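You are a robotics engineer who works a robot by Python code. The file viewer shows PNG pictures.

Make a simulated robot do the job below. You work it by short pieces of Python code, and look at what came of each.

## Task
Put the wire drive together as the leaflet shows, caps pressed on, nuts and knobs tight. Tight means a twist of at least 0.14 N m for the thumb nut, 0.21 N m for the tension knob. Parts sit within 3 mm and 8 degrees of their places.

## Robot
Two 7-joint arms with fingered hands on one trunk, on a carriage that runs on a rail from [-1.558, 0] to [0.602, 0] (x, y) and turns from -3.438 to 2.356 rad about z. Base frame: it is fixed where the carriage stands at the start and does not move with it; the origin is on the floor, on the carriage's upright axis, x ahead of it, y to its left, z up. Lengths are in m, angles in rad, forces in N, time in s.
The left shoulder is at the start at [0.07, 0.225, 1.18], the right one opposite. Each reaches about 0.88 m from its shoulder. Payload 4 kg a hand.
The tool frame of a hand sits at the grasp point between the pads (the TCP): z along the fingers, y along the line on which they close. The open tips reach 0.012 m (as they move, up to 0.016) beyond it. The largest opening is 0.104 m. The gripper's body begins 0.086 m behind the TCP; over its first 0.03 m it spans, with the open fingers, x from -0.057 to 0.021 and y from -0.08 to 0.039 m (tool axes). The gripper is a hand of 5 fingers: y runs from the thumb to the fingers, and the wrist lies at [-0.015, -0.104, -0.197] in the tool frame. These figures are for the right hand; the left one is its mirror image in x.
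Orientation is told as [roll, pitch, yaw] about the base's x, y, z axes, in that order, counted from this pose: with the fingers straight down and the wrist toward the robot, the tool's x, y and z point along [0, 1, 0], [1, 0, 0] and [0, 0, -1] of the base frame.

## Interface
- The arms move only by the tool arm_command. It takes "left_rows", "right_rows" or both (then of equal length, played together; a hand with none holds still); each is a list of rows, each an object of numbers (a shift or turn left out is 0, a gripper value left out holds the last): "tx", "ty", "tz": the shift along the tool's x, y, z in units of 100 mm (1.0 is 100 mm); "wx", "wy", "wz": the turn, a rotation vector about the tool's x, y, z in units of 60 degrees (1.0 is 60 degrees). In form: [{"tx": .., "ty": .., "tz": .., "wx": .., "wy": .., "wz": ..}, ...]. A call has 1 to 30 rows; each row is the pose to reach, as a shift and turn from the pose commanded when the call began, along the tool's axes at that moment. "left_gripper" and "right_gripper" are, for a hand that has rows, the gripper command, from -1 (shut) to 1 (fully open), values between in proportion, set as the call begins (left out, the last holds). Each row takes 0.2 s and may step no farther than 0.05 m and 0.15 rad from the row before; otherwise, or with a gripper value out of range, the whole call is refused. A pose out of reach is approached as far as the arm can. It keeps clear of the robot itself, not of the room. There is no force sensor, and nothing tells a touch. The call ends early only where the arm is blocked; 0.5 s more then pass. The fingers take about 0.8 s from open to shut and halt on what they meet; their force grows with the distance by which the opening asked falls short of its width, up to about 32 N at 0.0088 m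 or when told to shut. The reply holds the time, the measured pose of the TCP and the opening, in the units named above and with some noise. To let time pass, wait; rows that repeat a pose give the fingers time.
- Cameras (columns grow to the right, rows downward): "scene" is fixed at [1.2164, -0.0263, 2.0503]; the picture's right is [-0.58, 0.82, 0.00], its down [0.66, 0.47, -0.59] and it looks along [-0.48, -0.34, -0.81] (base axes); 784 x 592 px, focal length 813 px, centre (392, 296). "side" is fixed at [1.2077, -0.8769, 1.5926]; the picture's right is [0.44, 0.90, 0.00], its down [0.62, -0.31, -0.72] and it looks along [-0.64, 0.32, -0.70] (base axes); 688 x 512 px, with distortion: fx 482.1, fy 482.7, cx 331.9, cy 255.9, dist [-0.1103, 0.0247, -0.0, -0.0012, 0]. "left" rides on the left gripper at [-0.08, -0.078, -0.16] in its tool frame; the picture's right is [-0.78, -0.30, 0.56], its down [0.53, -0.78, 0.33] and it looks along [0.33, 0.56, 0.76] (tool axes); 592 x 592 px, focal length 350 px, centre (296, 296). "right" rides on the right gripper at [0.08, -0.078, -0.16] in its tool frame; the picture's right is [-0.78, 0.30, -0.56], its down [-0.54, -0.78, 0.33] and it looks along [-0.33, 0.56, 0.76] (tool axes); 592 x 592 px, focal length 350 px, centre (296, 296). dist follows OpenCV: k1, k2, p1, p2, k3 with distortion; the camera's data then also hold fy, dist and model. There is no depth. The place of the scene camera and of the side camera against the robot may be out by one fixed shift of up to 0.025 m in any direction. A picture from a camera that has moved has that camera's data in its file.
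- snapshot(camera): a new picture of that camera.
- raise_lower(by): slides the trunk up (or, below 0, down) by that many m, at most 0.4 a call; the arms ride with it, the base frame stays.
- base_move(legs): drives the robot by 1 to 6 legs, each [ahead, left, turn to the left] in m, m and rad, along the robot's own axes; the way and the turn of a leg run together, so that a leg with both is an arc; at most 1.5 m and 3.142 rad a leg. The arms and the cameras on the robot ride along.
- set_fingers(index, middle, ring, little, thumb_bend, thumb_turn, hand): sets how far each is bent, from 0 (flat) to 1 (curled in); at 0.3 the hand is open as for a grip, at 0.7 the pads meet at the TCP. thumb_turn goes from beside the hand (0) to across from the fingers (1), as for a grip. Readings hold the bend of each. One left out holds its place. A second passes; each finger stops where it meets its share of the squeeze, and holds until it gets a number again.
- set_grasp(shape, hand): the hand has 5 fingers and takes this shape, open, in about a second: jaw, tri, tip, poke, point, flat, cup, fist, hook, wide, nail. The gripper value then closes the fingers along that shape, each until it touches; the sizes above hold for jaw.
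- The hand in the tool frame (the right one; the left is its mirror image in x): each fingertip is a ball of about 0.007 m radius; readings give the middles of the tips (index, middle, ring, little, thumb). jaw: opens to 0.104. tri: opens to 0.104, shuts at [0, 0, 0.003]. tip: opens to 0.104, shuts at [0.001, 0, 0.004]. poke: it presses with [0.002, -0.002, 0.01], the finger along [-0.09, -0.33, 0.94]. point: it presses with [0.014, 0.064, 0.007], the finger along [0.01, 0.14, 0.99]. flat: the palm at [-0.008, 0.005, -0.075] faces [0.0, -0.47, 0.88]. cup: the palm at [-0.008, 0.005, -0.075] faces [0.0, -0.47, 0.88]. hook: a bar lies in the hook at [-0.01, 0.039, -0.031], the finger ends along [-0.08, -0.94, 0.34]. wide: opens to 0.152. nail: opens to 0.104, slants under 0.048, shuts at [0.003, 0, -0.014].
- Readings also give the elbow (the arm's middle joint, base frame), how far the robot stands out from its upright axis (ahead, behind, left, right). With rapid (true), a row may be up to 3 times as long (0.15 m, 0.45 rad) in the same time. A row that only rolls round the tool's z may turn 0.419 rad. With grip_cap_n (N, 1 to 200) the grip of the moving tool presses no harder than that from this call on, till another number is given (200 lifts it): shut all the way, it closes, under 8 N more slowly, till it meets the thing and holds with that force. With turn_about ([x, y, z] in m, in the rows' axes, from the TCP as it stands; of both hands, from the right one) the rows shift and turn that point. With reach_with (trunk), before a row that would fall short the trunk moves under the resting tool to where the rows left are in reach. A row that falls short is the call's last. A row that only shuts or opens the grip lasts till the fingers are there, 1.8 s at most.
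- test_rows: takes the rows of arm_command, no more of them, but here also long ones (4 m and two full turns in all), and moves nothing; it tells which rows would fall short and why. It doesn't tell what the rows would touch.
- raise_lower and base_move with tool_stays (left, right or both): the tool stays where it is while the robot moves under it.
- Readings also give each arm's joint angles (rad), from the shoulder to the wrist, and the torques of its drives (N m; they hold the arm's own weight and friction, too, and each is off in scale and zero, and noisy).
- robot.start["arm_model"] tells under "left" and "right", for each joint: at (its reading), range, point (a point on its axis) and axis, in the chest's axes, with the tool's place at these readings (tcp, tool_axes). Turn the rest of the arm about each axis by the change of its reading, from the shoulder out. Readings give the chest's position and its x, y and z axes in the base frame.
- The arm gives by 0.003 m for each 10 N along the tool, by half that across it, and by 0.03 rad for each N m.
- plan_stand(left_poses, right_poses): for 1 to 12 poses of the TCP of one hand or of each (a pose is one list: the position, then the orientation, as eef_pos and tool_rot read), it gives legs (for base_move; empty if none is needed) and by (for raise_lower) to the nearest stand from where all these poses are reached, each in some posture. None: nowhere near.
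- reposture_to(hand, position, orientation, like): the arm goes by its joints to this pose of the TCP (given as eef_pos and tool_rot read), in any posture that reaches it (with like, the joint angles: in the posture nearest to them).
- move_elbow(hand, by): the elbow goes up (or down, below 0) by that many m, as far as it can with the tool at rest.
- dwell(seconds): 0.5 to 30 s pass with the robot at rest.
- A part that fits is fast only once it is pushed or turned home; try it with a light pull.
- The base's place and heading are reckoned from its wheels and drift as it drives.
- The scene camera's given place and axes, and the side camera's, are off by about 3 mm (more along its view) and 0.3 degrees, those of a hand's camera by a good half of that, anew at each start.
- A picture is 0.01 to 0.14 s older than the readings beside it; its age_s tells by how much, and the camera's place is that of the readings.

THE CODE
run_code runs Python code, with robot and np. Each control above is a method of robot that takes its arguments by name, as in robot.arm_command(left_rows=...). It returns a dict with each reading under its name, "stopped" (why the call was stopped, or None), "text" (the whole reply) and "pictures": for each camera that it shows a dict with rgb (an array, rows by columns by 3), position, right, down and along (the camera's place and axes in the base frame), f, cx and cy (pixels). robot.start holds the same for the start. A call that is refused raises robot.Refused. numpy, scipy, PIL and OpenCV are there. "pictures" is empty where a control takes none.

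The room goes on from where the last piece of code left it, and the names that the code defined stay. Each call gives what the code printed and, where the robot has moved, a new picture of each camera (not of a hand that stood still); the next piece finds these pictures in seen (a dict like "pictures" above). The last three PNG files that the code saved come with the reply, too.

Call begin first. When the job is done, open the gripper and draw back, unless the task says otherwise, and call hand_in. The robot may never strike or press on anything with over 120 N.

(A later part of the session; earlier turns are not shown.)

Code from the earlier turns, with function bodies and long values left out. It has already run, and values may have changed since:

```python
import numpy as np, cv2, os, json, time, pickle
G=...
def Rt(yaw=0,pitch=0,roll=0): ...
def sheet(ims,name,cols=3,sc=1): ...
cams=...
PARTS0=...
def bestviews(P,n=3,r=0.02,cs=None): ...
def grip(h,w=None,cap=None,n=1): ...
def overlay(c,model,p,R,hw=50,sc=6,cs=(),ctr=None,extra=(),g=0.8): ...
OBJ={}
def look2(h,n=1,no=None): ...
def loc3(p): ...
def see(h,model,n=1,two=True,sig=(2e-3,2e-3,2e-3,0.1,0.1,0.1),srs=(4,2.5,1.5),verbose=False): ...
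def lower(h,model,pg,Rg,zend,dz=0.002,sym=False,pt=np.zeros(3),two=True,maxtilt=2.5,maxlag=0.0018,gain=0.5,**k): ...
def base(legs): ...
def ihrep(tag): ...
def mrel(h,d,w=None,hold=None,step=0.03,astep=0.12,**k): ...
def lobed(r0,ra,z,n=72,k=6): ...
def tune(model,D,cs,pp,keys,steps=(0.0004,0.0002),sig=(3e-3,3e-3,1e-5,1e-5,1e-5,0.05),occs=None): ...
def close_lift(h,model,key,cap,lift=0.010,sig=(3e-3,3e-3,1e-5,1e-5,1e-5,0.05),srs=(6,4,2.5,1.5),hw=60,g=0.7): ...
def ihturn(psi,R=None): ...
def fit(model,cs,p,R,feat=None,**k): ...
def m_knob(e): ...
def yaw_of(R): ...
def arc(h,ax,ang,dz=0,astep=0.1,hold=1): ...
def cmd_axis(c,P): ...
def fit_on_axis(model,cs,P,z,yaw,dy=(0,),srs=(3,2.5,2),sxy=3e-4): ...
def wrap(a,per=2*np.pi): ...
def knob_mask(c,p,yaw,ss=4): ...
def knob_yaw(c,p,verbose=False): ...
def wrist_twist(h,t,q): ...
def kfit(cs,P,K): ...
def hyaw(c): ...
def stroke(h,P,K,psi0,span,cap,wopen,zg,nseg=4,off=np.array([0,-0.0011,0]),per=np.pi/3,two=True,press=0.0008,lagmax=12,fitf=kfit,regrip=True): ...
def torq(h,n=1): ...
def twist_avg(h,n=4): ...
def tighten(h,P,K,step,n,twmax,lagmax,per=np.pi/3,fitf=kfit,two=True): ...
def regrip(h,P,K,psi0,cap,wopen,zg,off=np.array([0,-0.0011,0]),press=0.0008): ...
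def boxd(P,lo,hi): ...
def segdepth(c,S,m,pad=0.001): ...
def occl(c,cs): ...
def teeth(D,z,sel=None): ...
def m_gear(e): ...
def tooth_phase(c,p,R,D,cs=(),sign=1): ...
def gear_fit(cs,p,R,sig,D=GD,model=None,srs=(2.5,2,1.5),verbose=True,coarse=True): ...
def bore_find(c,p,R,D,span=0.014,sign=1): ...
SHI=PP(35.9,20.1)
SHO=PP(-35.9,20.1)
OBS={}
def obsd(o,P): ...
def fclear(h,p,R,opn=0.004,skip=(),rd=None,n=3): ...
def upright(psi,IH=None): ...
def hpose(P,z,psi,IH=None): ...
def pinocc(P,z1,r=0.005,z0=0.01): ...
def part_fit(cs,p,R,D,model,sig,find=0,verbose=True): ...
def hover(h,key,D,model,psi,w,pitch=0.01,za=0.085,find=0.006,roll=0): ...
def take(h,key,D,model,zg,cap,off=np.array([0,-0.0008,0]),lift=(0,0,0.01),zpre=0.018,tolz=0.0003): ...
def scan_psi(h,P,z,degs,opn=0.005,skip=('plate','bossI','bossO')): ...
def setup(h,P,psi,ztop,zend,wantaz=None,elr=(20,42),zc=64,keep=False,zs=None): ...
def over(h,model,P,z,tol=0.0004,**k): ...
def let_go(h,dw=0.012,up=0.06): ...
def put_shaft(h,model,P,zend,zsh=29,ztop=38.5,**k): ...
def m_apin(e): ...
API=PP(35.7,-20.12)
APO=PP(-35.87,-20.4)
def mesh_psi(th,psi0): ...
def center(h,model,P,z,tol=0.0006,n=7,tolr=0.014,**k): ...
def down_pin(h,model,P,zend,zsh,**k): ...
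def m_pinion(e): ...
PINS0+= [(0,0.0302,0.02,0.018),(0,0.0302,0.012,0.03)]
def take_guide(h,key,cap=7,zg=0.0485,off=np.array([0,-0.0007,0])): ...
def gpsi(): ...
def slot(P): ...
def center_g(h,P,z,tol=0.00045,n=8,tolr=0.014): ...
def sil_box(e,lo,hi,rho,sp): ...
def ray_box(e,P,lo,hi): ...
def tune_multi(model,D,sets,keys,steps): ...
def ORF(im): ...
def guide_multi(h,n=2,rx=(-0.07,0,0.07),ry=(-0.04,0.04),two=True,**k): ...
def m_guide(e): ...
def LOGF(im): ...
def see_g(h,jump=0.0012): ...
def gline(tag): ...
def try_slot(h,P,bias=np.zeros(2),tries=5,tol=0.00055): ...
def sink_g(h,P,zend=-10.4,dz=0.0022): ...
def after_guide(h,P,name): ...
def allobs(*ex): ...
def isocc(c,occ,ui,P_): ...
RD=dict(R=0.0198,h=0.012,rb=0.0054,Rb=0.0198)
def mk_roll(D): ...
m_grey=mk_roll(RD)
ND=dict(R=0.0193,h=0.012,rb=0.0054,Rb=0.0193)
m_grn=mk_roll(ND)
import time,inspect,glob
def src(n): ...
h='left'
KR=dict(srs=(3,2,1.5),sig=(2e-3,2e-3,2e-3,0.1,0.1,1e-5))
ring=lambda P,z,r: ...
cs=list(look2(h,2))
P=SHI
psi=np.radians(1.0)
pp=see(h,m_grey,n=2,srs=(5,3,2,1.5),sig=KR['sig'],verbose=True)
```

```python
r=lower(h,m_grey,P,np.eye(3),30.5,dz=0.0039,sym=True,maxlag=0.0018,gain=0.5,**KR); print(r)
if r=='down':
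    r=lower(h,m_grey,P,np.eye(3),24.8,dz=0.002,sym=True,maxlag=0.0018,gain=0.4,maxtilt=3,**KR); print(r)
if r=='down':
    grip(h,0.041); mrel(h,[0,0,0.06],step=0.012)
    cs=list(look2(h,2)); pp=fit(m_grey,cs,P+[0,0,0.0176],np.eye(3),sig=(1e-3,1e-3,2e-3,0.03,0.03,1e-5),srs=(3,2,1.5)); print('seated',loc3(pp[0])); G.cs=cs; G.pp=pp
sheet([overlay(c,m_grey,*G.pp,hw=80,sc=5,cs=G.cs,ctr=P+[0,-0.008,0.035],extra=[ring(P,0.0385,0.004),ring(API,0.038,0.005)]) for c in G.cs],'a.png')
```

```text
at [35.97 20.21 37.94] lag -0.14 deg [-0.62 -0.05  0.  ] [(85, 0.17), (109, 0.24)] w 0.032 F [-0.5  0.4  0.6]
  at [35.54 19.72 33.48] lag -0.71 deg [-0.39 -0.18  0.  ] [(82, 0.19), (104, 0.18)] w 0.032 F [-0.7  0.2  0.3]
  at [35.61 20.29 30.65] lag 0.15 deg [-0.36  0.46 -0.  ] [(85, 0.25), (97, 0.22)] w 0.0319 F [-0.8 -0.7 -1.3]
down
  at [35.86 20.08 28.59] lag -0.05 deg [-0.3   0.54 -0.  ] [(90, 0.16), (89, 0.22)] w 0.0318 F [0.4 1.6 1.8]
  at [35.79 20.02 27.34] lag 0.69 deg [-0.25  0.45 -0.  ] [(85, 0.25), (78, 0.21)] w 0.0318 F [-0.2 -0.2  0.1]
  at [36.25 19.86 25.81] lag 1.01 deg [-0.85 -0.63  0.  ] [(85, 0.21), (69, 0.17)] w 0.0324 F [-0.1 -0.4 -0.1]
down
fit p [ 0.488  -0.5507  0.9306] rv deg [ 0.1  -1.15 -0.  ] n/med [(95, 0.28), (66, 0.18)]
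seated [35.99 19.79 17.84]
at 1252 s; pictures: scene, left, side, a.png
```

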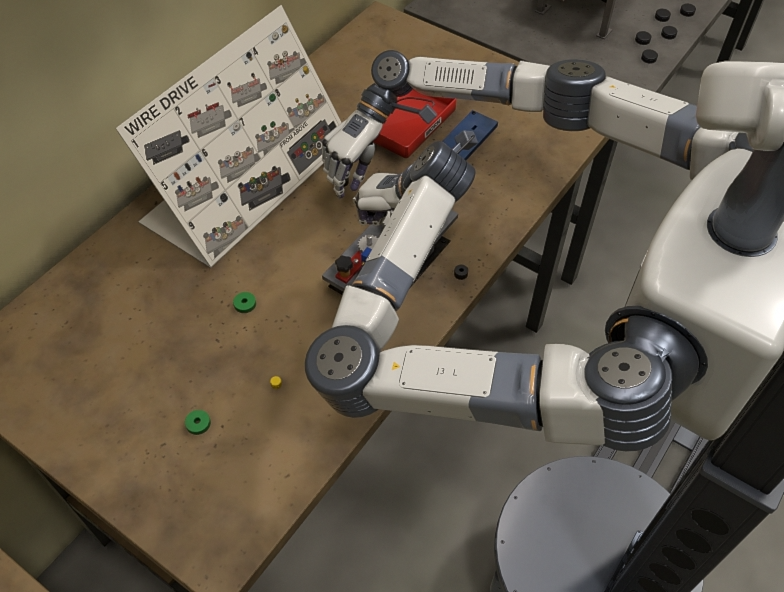

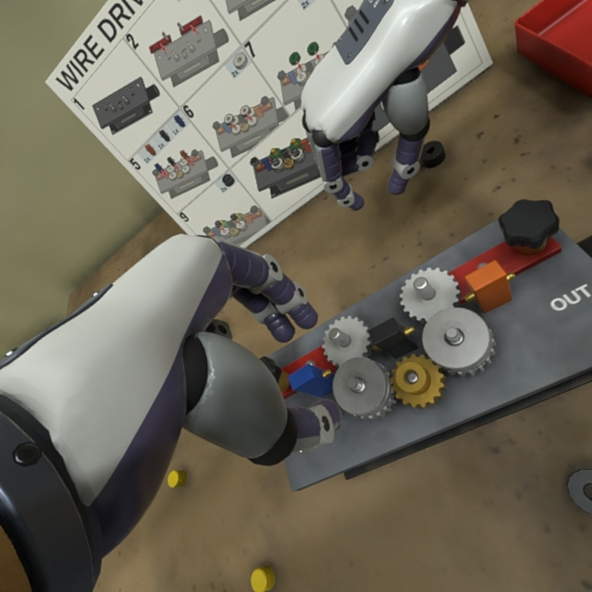

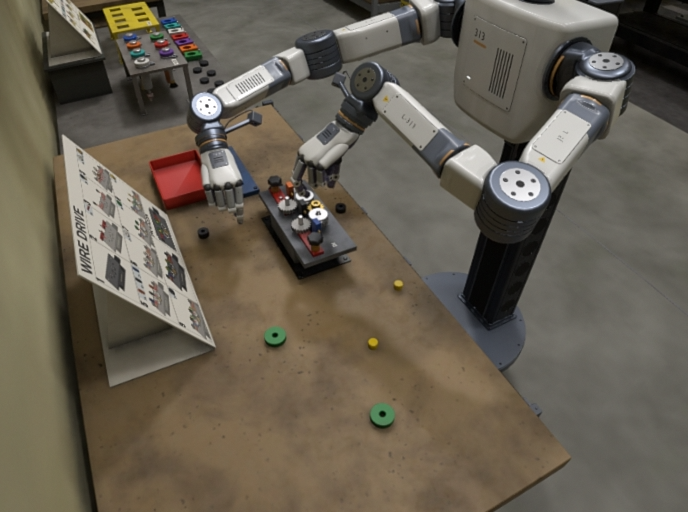

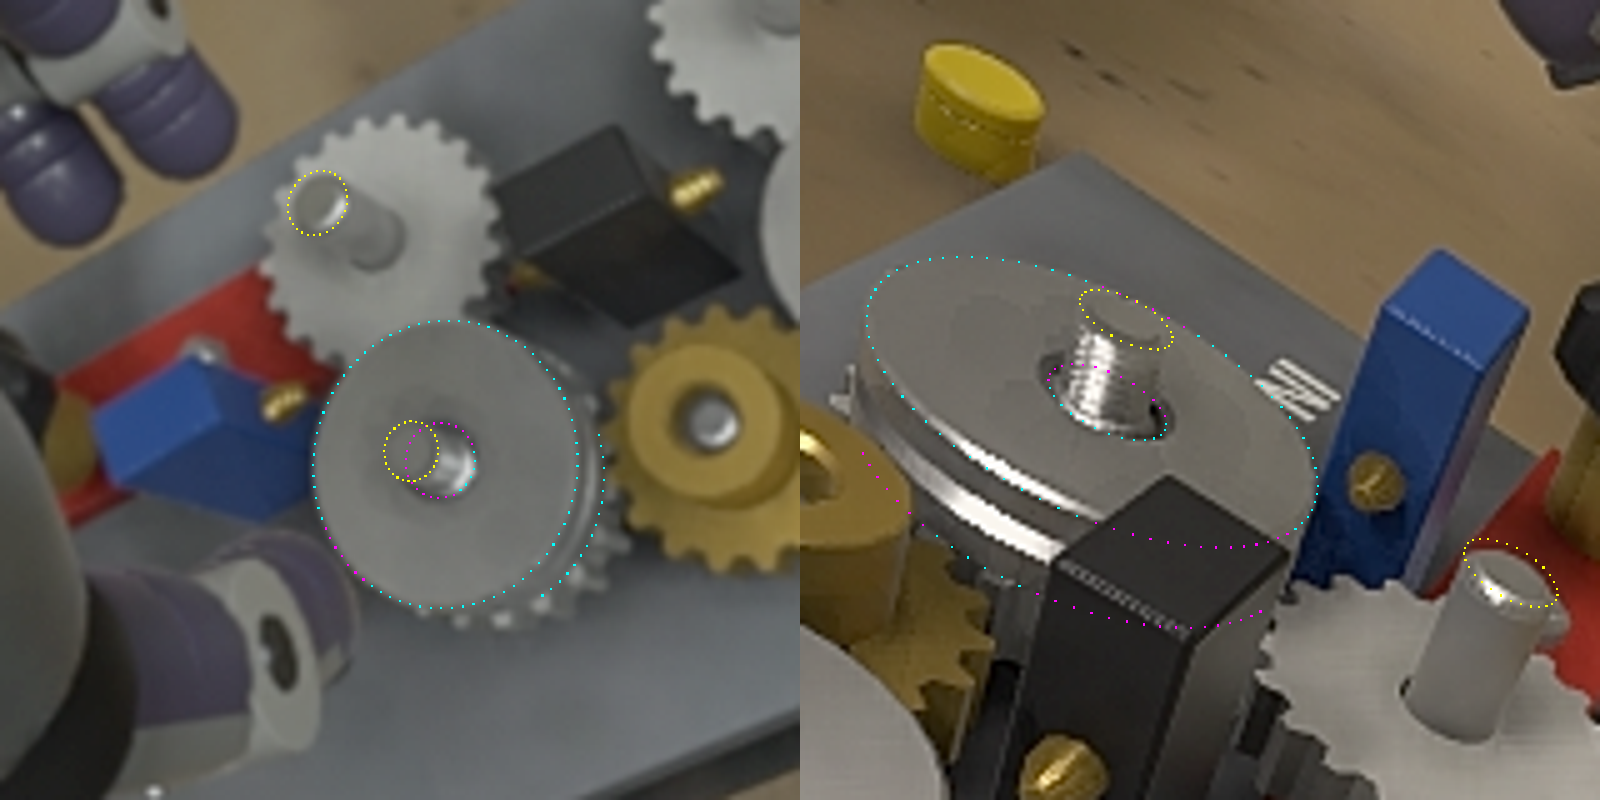

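```python
OBS['rSI']=('c',35.9,20.1,19.9,17.6,29.2); PINS0.append((0.036,0.02,0.023,0.030))
G.occS=[];G.occO=[]
hover(h,'greenB',ND,m_grn,0.1,0.047)
c0=G.cs[0]
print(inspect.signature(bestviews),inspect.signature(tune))
sheet([overlay(c0,m_grn,*OBJ['greenB'],hw=60,sc=6)],'a.png')
```

```text
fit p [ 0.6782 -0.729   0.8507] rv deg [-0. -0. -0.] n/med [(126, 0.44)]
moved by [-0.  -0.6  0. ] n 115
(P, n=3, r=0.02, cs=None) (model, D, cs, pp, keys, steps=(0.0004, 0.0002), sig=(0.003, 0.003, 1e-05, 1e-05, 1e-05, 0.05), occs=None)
at 1256 s; pictures: scene, left, side, a.png
```

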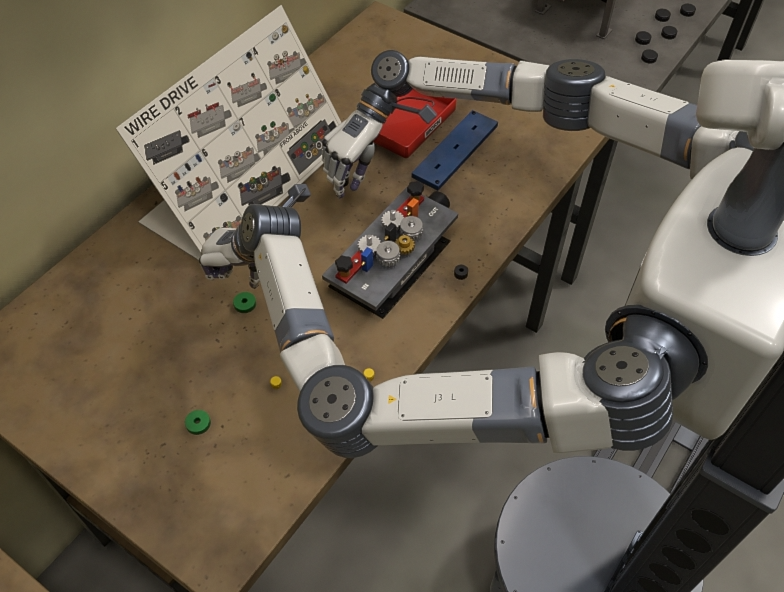

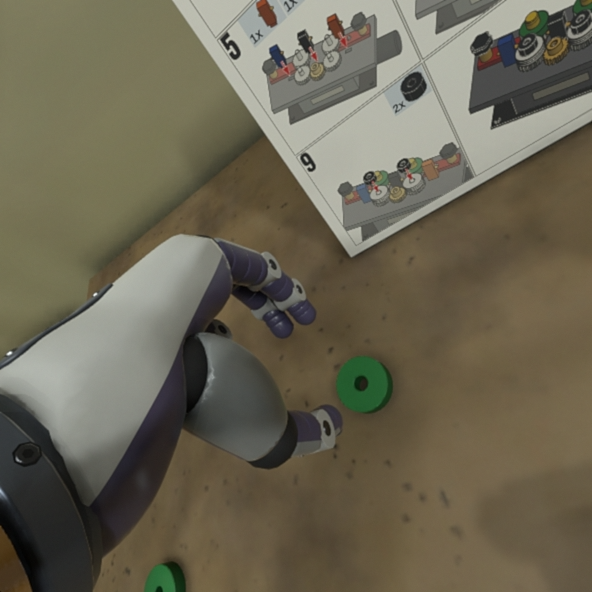

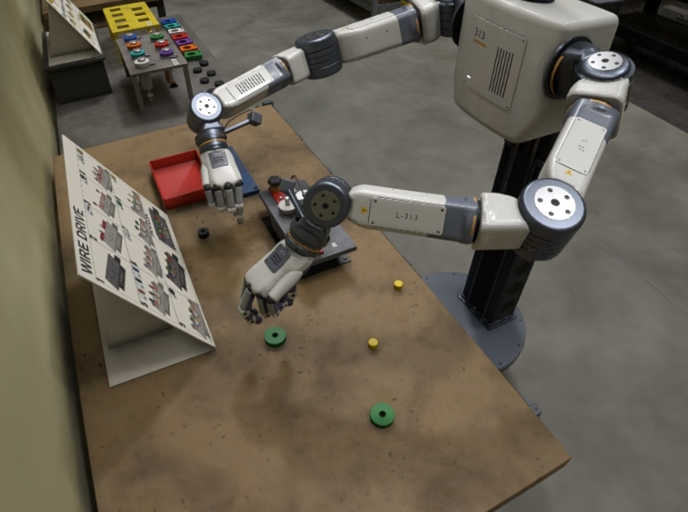

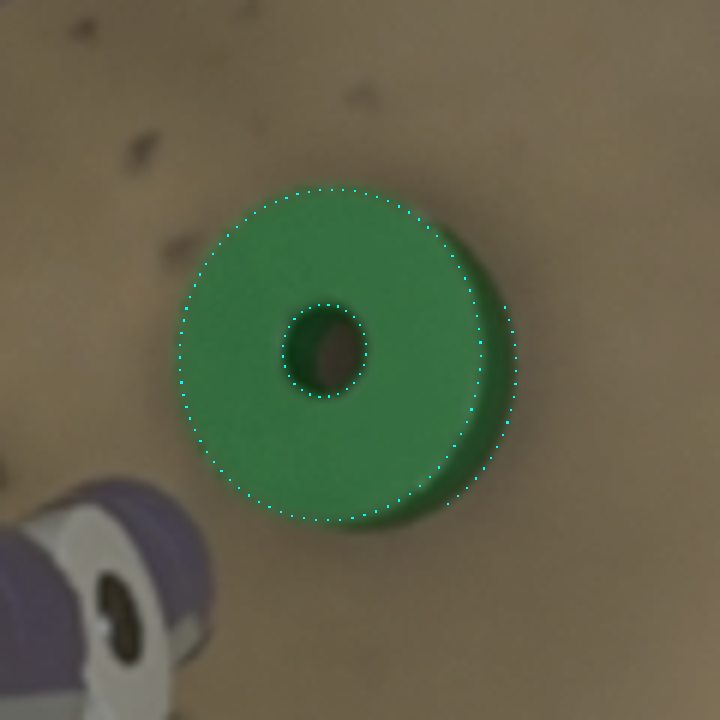

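```python
idx=bestviews(OBJ['greenB'][0],n=3,r=0.022); vs=[c0]+[cams[i] for i in idx]
print([(c['cam'],round(float(np.linalg.norm(c['position']-OBJ['greenB'][0])),3)) for c in vs])
sets=[[[c],OBJ['greenB'],(3e-3,3e-3,1e-5,1e-5,1e-5,1e-5),[occl(c,[c])]] for c in vs]
tune_multi(m_grn,ND,sets,['R','h','rb','Rb'],(0.0004,0.0002,0.0001))
sheet([overlay(s[0][0],m_grn,*s[1],hw=50,sc=5) for s in sets],'a.png')
IHg=(np.array([0,-0.0005,0.0132]),Rt(0).T)
rd0=dict(G.last); rd0['left_fingertips']=[[-0.009,0.023,0.0037],[0.0093,0.024,0.0047],[0.025,-0.0058,-0.0661],[0.0371,-0.0045,-0.0711],[-0.0007,-0.0251,0.0028]]
for P_ in (APO,API):
  for z in (24,28,31):
    for d in range(-50,41,10):
        p,R=hpose(P_,z,np.radians(d),IHg); print(loc3(P_)[0],z,d,fclear('left',p,R,opn=0.003,skip=('plate','bossI','bossO'),rd=rd0,n=2))
```

```text
[('left', 0.273), ('right', 0.404), ('left', 0.342), ('right', 0.494)]
{'R': 19.8, 'h': 11.2, 'rb': 5.2, 'Rb': 19.3} 0.145
-35.87 24 -50 [('black', -5.9), ('blackN', -1.6)]
-35.87 24 -40 [('black', -2.3), ('blackN', -1.5)]
-35.87 24 -30 [('rSO', -3.2), ('blackN', 0.1)]
-35.87 24 -20 [('rSO', -3.3), ('shaftO', 2.1)]
-35.87 24 -10 [('rSO', -3.3), ('shaftO', -1.5)]
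-35.87 24 0 [('rSO', -3.3), ('shaftO', -2.7)]
-35.87 24 10 [('rSO', -3.3), ('shaftO', -0.8)]
-35.87 24 20 [('rSO', -3.3), ('orangeN', 1.2)]
-35.87 24 30 [('rSO', -2.8), ('orangeN', -1.3)]
-35.87 24 40 [('orange', -4.9), ('orangeN', -1.6)]
-35.87 28 -50 [('black', -4.8), ('blackN', 2.4)]
-35.87 28 -40 [('black', -1.2), ('rSO', 2.3)]
-35.87 28 -30 [('rSO', 0.8), ('black', 3.1)]
-35.87 28 -20 [('rSO', 0.7), ('shaftO', 3.0)]
-35.87 28 -10 [('shaftO', -0.2), ('rSO', 0.7)]
-35.87 28 0 [('shaftO', -1.2), ('rSO', 0.7)]
-35.87 28 10 [('shaftO', 0.5), ('rSO', 0.7)]
-35.87 28 20 [('rSO', 0.7), ('shaftO', 4.0)]
-35.87 28 30 [('orange', 0.3), ('rSO', 1.0)]
-35.87 28 40 [('orange', -3.9), ('orangeN', 2.4)]
-35.87 31 -50 [('black', -3.9), ('blackN', 5.4)]
-35.87 31 -40 [('black', -0.4), ('rSO', 5.0)]
-35.87 31 -30 [('black', 3.7), ('rSO', 3.7)]
-35.87 31 -20 [('shaftO', 3.7), ('rSO', 3.7)]
-35.87 31 -10 [('shaftO', 0.8), ('rSO', 3.7)]
-35.87 31 0 [('shaftO', -0.1), ('rSO', 3.7)]
-35.87 31 10 [('shaftO', 1.4), ('rSO', 3.7)]
-35.87 31 20 [('rSO', 3.7), ('shaftO', 4.7)]
-35.87 31 30 [('orange', 0.9), ('rSO', 3.9)]
-35.87 31 40 [('orange', -3.1), ('orangeN', 5.4)]
35.7 24 -50 [('blue', -7.5), ('blueN', -1.6)]
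35.7 24 -40 [('blue', -4.0), ('blueN', -1.6)]
35.7 24 -30 [('rSI', -3.3), ('blueN', -0.8)]
35.7 24 -20 [('rSI', -3.3), ('shaftI', 1.7)]
35.7 24 -10 [('rSI', -3.3), ('shaftI', -1.9)]
35.7 24 0 [('rSI', -3.3), ('shaftI', -2.9)]
35.7 24 10 [('rSI', -3.3), ('shaftI', -0.9)]
35.7 24 20 [('rSI', -3.3), ('blackN', 2.5)]
35.7 24 30 [('rSI', -2.8), ('blackN', -0.6)]
35.7 24 40 [('black', -3.3), ('blackN', -1.6)]
35.7 28 -50 [('blue', -6.6), ('blueN', 2.4)]
35.7 28 -40 [('blue', -2.8), ('rSI', 2.1)]
35.7 28 -30 [('rSI', 0.7), ('blue', 1.4)]
35.7 28 -20 [('rSI', 0.7), ('shaftI', 2.6)]
35.7 28 -10 [('shaftI', -0.6), ('rSI', 0.7)]
35.7 28 0 [('shaftI', -1.5), ('rSI', 0.7)]
35.7 28 10 [('shaftI', 0.3), ('rSI', 0.7)]
35.7 28 20 [('rSI', 0.7), ('shaftI', 4.0)]
35.7 28 30 [('rSI', 1.0), ('black', 2.0)]
35.7 28 40 [('black', -2.1), ('blackN', 2.4)]
35.7 31 -50 [('blue', -5.7), ('blueN', 5.4)]
35.7 31 -40 [('blue', -2.1), ('rSI', 4.8)]
35.7 31 -30 [('blue', 2.0), ('rSI', 3.7)]
35.7 31 -20 [('shaftI', 3.3), ('rSI', 3.7)]
35.7 31 -10 [('shaftI', 0.5), ('rSI', 3.7)]
35.7 31 0 [('shaftI', -0.3), ('rSI', 3.7)]
35.7 31 10 [('shaftI', 1.3), ('rSI', 3.7)]
35.7 31 20 [('rSI', 3.7), ('shaftI', 4.6)]
35.7 31 30 [('black', 2.6), ('rSI', 3.9)]
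35.7 31 40 [('black', -1.4), ('blackN', 5.4)]
at 1256 s; pictures: a.png
```

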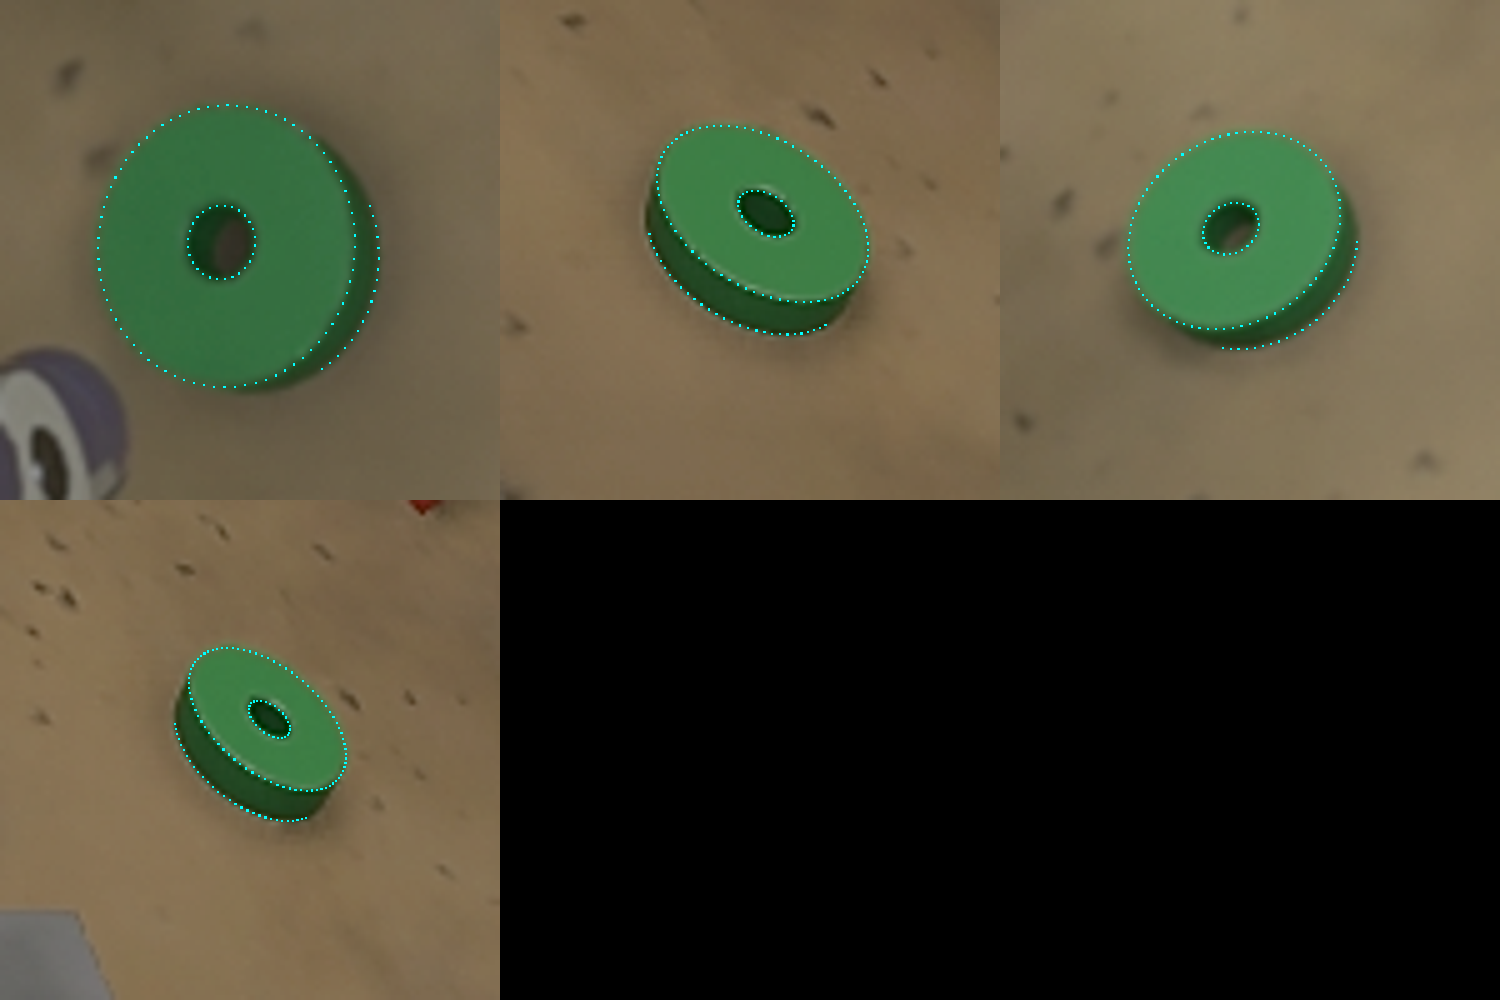

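```python
OBJ['greenB']=sets[0][1]; G.cs=[c0]
take(h,'greenB',ND,m_grn,0.0129,7)
```

```text
servo left it 0 err mm [-0.65 -0.4  -0.31] mrad [ 0.   0.6 -0.4]
fit p [ 0.6783 -0.7292  0.8507] rv deg [-0. -0. -0.] n/med [(115, 0.11)]
servo left it 1 err mm [ 0.37 -0.44 -0.15] mrad [-1.1  1.  -1.1]
fit p [ 0.6783 -0.7301  0.8507] rv deg [-0. -0. -0.] n/med [(99, 0.17)]
shut 0.0331 in hand [-0.2  -0.31 12.75] [8.6 9.1 9.8]
fit p [ 0.6783 -0.7298  0.8608] rv deg [0.56 0.79 0.05] n/med [(101, 0.12)]
lifted 10.1 0.0331 in hand [-0.43 -0.69 12.06]
at 1263 s; pictures: scene, left, side, a.png
```

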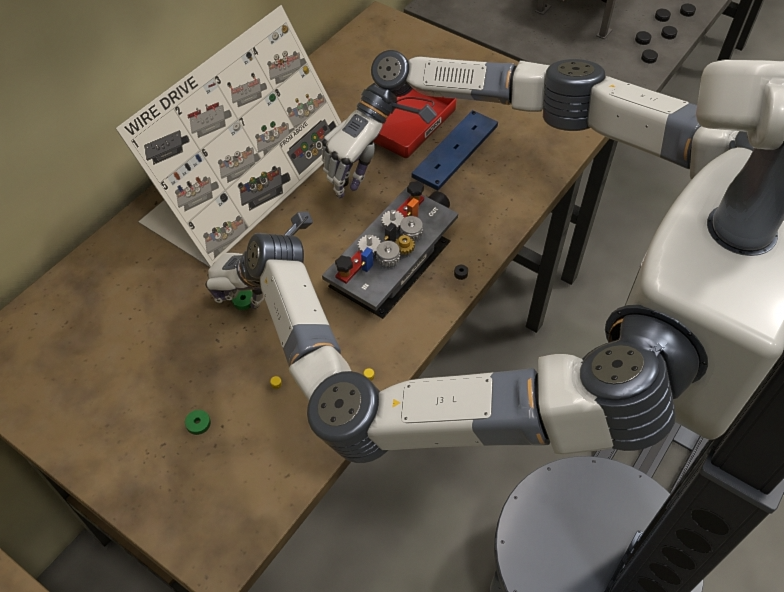

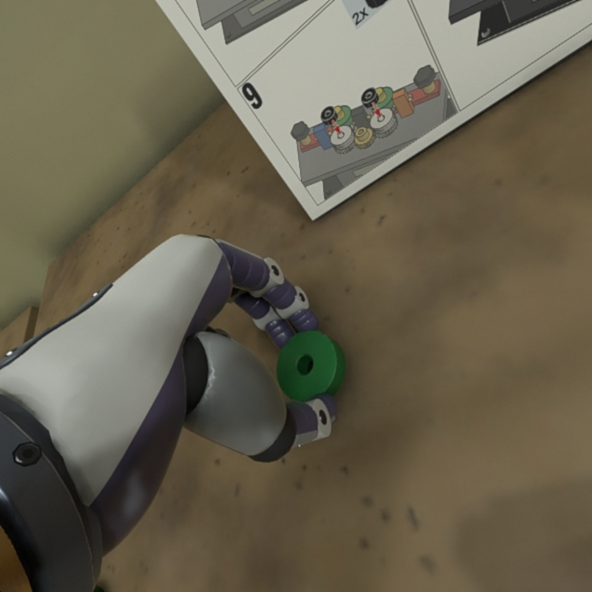

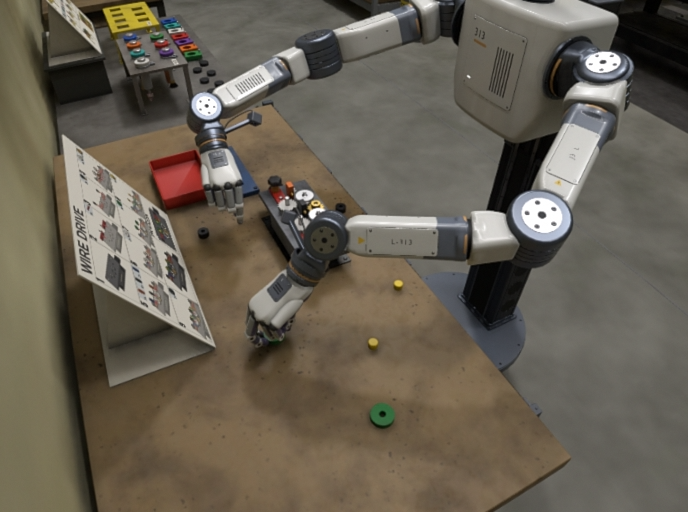

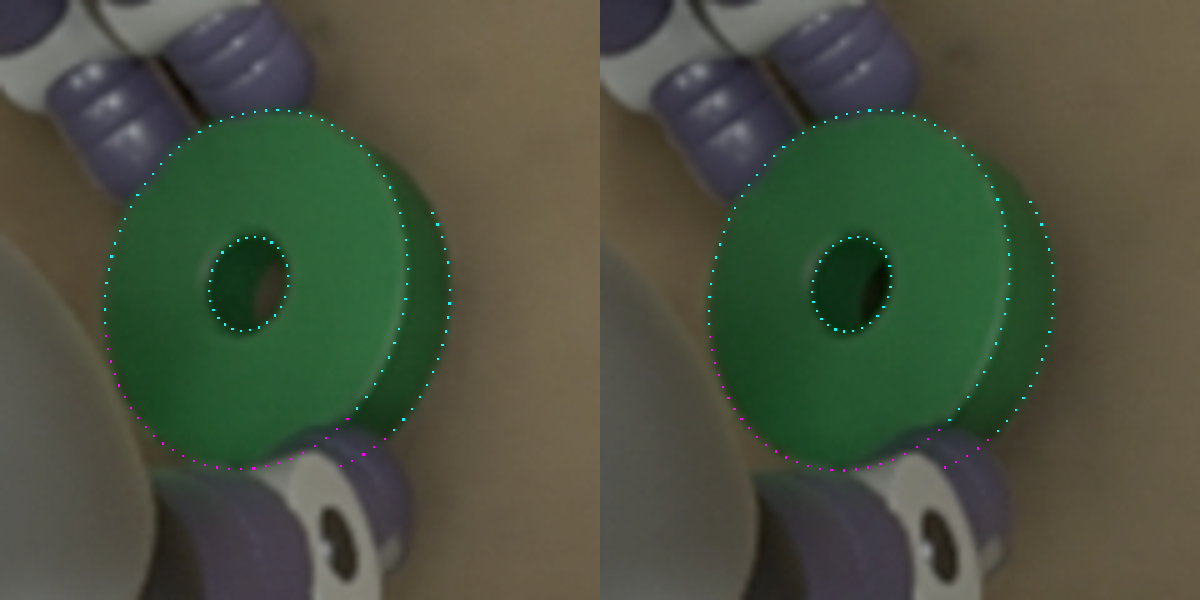

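```python
mrel(h,[0,0.03,0.125],step=0.014)
P=APO; psi=np.radians(-22)
setup(h,P,psi,38,27,elr=(25,45),zc=64)
G.occS=pinocc(P,0.038); G.occO=allobs('apinO','gAO','armO')
pp=see(h,m_grn,n=2,srs=(5,3,2,1.5),sig=KR['sig'],verbose=True); print(loc3(pp[0]),(G.IH[0]*1000).round(2))
if G.fitq[0][1]<0.5 and np.linalg.norm((pp[0]-P)[:2])<0.005:
    ok=center(h,m_grn,P,41.5,**KR); print(ok)
sheet([overlay(c,m_grn,*G.pp,hw=80,sc=5,cs=G.cs,ctr=P+[0,0,0.04],extra=[ring(P,0.038,0.005),ring(P,0.0176,0.005),ring(SHO,0.0385,0.004)]) for c in G.cs],'a.png')
```

```text
obs score 1.25 dist 0.198 el 25 az 174 ang 53 blk 0.00 [159.  94.] [ 0.3363 -0.7119  0.9391] [ 1.22  0.58 -1.3   1.04  2.14 -0.82 -1.47]
fit p [ 0.4159 -0.5916  0.9776] rv deg [  0.46  -0.84 -27.52] n/med [(100, 0.2), (82, 0.63)]
[-36.11 -21.07  64.84] [-0.   -0.4  12.84]
  at [-35.85 -21.5   43.29] err [ 0.02 -1.1   1.79] deg [-0.07 -0.82  0.  ] [(100, 0.21), (114, 0.3)] w 0.0331
  at [-35.41 -21.18  41.46] err [ 0.46 -0.78 -0.04] deg [-0.1  -0.31  0.  ] [(99, 0.18), (115, 0.35)] w 0.0331
  at [-35.48 -20.63  41.35] err [ 0.39 -0.23 -0.15] deg [-1.21 -0.86  0.  ] [(99, 0.2), (115, 0.3)] w 0.0319
  at [-35.82 -19.93  41.81] err [0.05 0.47 0.31] deg [-1.39 -0.43  0.  ] [(99, 0.22), (116, 0.33)] w 0.0315
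  at [-36.1  -20.21  41.13] err [-0.23  0.19 -0.37] deg [-0.18 -0.22  0.  ] [(99, 0.21), (116, 0.31)] w 0.0315
True
at 1273 s; pictures: scene, right, left, side, a.png
```

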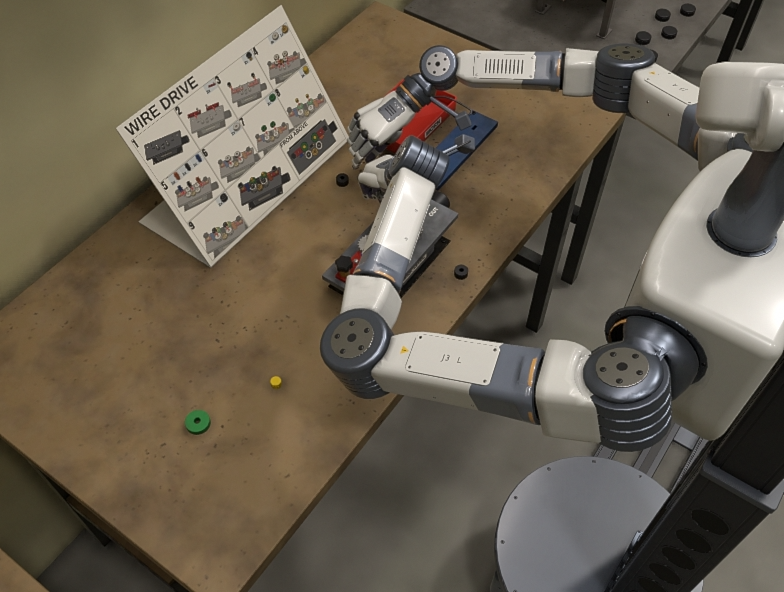

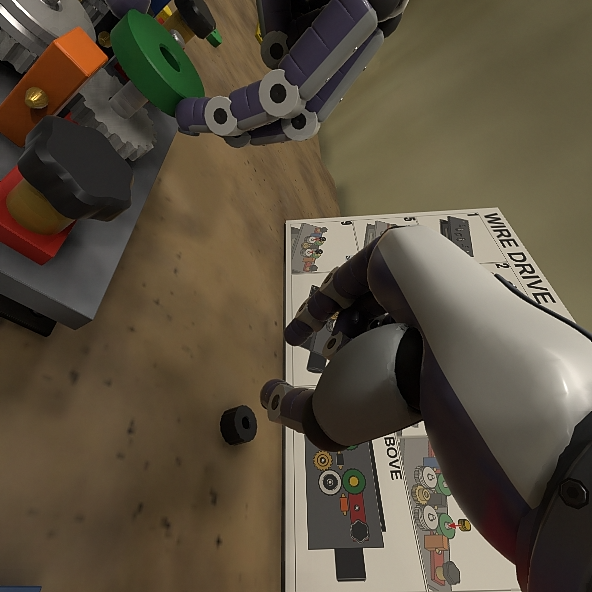

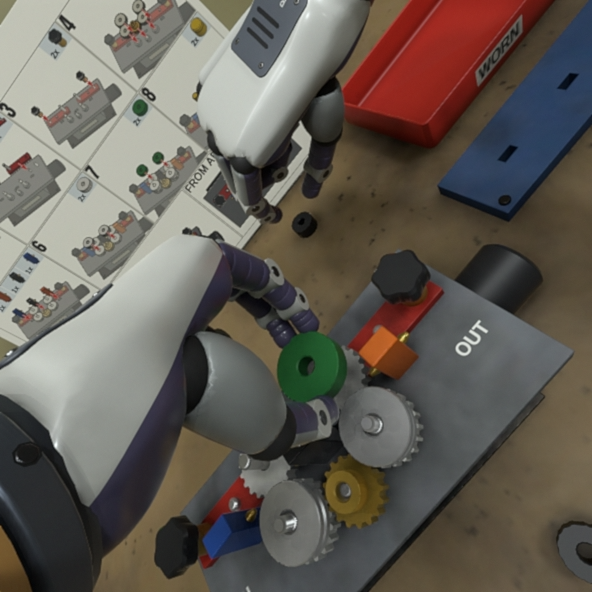

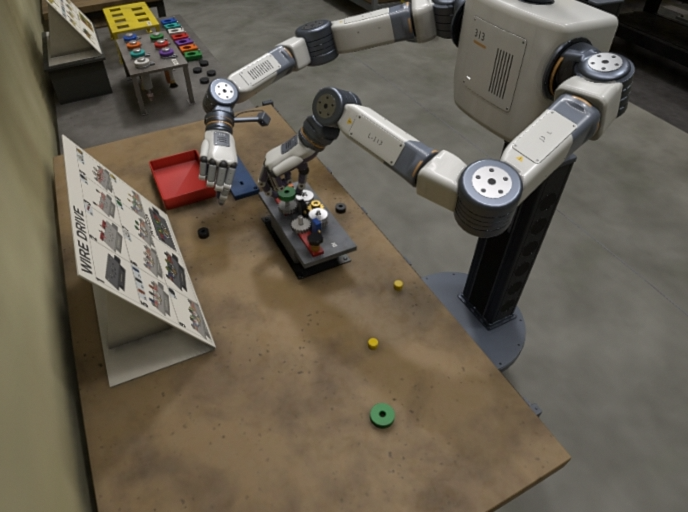

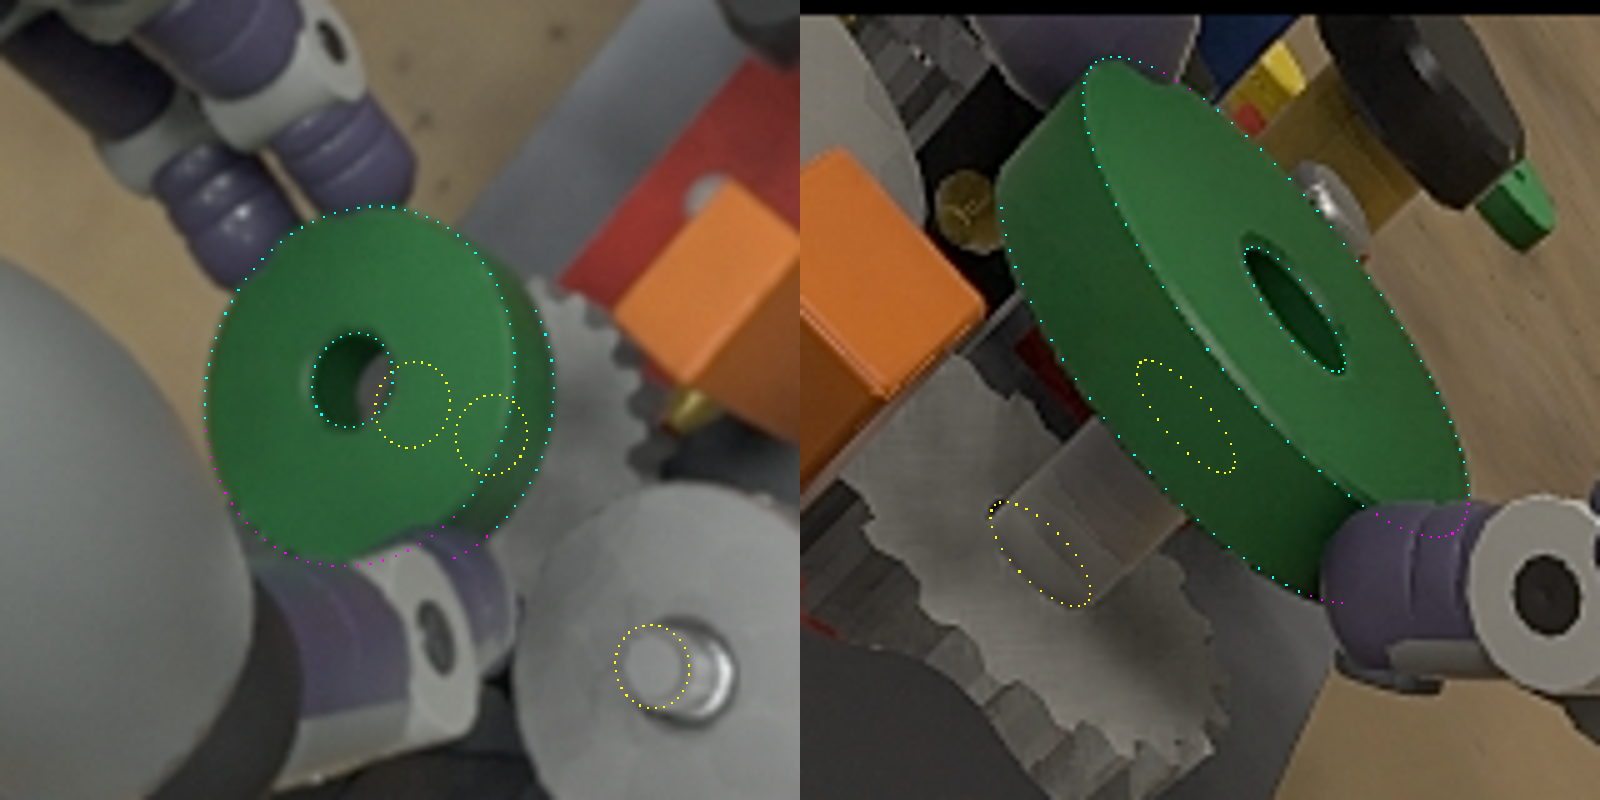

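```python
r=lower(h,m_grn,P,np.eye(3),28.0,dz=0.002,sym=True,maxlag=0.0018,gain=0.4,maxtilt=3,**KR); print(r)
sheet([overlay(c,m_grn,*G.pp,hw=80,sc=5,cs=G.cs,ctr=P+[0,0.008,0.035],extra=[ring(P,0.038,0.005),ring(SHO,0.0385,0.004)]) for c in G.cs],'a.png')
```

```text
at [-36.74 -20.67  39.34] lag 0.21 deg [ 0.56 -0.25 -0.  ] [(98, 0.21), (114, 0.38)] w 0.0321 F [-0.8 -1.  -0.5]
  at [-36.68 -20.81  37.07] lag -0.07 deg [ 0.82 -0.37 -0.  ] [(98, 0.19), (108, 0.4)] w 0.0319 F [-0.5 -0.7 -0.3]
  at [-35.4  -20.51  34.39] lag -0.74 deg [ 0.75 -0.22 -0.  ] [(99, 0.21), (108, 0.37)] w 0.0323 F [-0.3 -0.1  0.4]
  at [-35.83 -20.3   32.77] lag -0.36 deg [ 0.55 -0.62 -0.  ] [(98, 0.21), (107, 0.34)] w 0.0323 F [-0.6 -0.3 -0.5]
  at [-35.38 -20.21  31.1 ] lag -0.03 deg [ 0.42 -0.44 -0.  ] [(98, 0.21), (108, 0.33)] w 0.0322 F [-0.8  0.1 -0.5]
  at [-35.61 -20.23  28.95] lag -0.19 deg [ 0.62 -0.71 -0.  ] [(97, 0.21), (108, 0.24)] w 0.0323 F [-0.7  0.5 -1.7]
  at [-35.64 -20.23  28.78] lag 0.78 deg [ 0.8  -0.46 -0.  ] [(97, 0.2), (109, 0.24)] w 0.0323 F [-0.3  0.9 -3. ]
down
at 1279 s; pictures: scene, left, side, a.png
```

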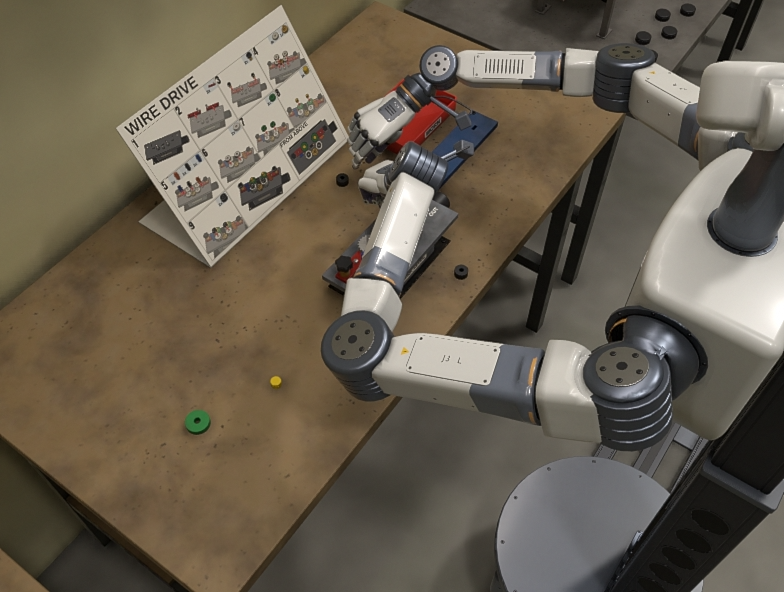

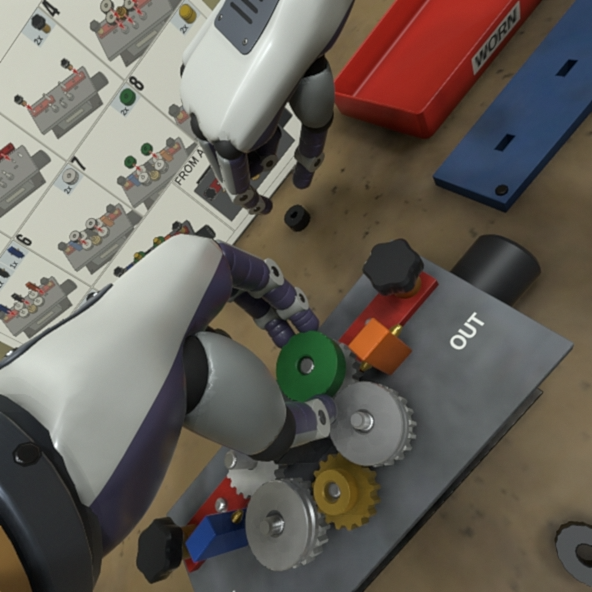

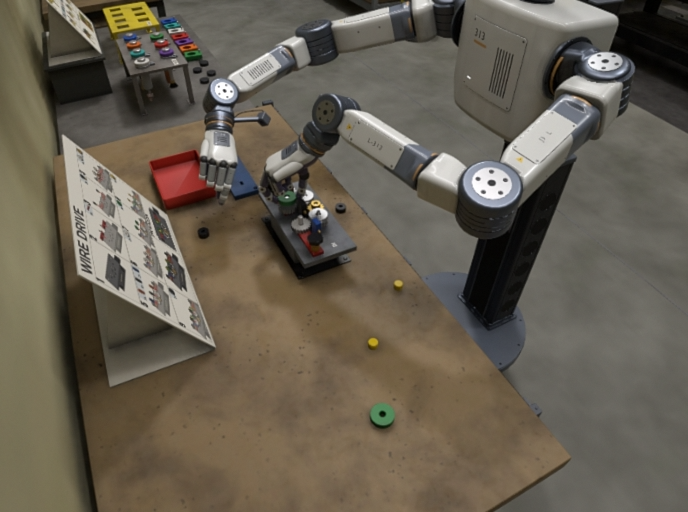

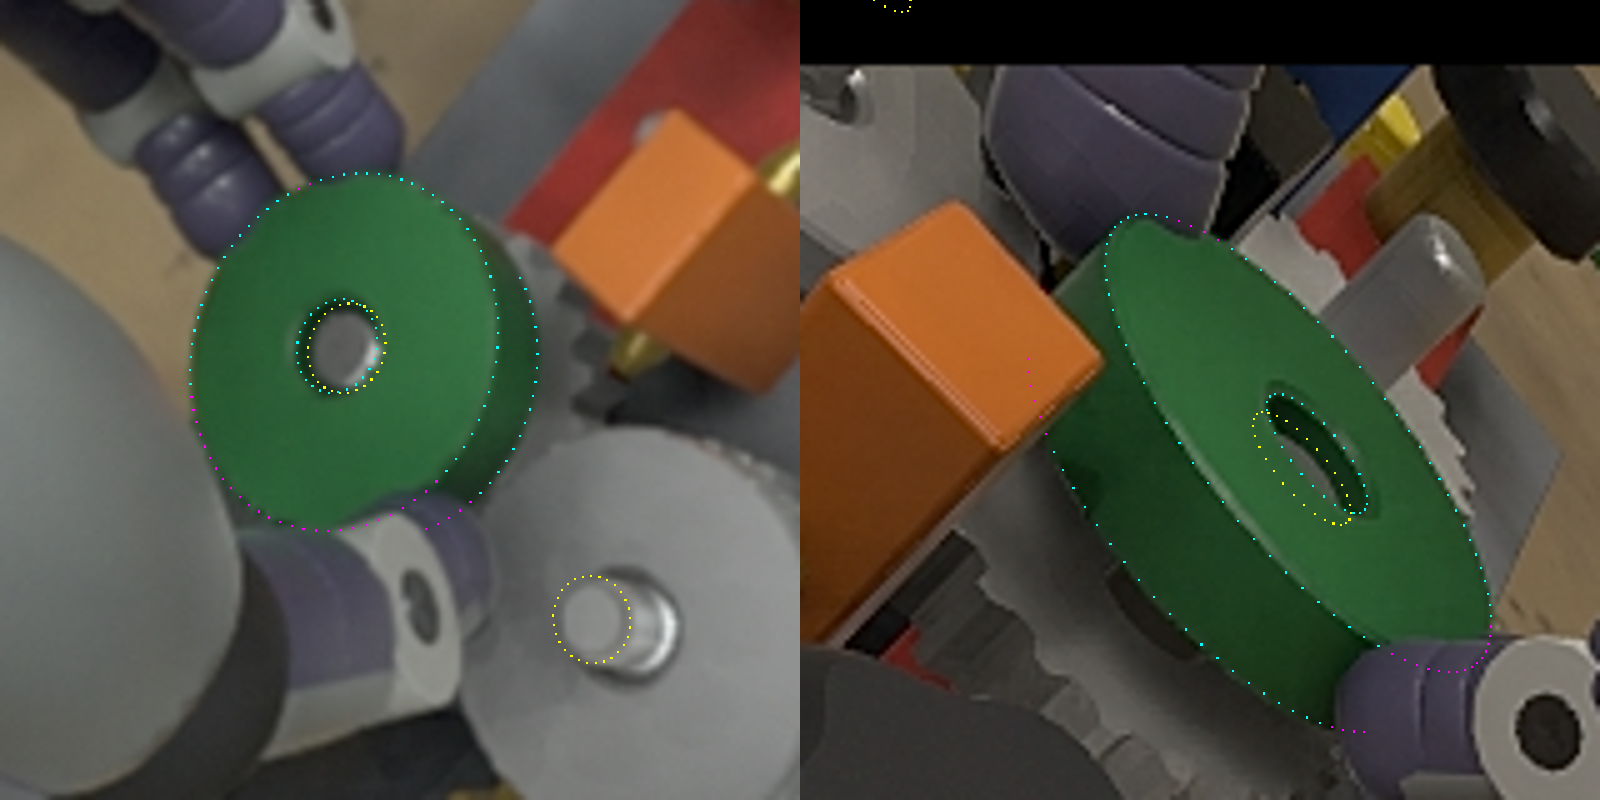

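```python
mrel(h,[0,0,0.001]); grip(h,0.040); mrel(h,[0,0,0.05],step=0.01)
cs=list(look2(h,2)); pp=fit(m_grn,cs,P+[0,0,0.0178],np.eye(3),sig=(1e-3,1e-3,2e-3,0.03,0.03,1e-5),srs=(3,2,1.5)); print('seated',loc3(pp[0])); G.cs=cs; G.pp=pp
sheet([overlay(c,m_grn,*G.pp,hw=80,sc=5,cs=G.cs,ctr=P+[0,0.008,0.035],extra=[ring(P,0.038,0.005)]) for c in G.cs],'a.png')
```

```text
fit p [ 0.4162 -0.5909  0.9306] rv deg [ 0.05 -1.   -0.  ] n/med [(85, 0.26), (97, 0.27)]
seated [-35.82 -20.44  17.79]
at 1282 s; pictures: scene, left, side, a.png
```

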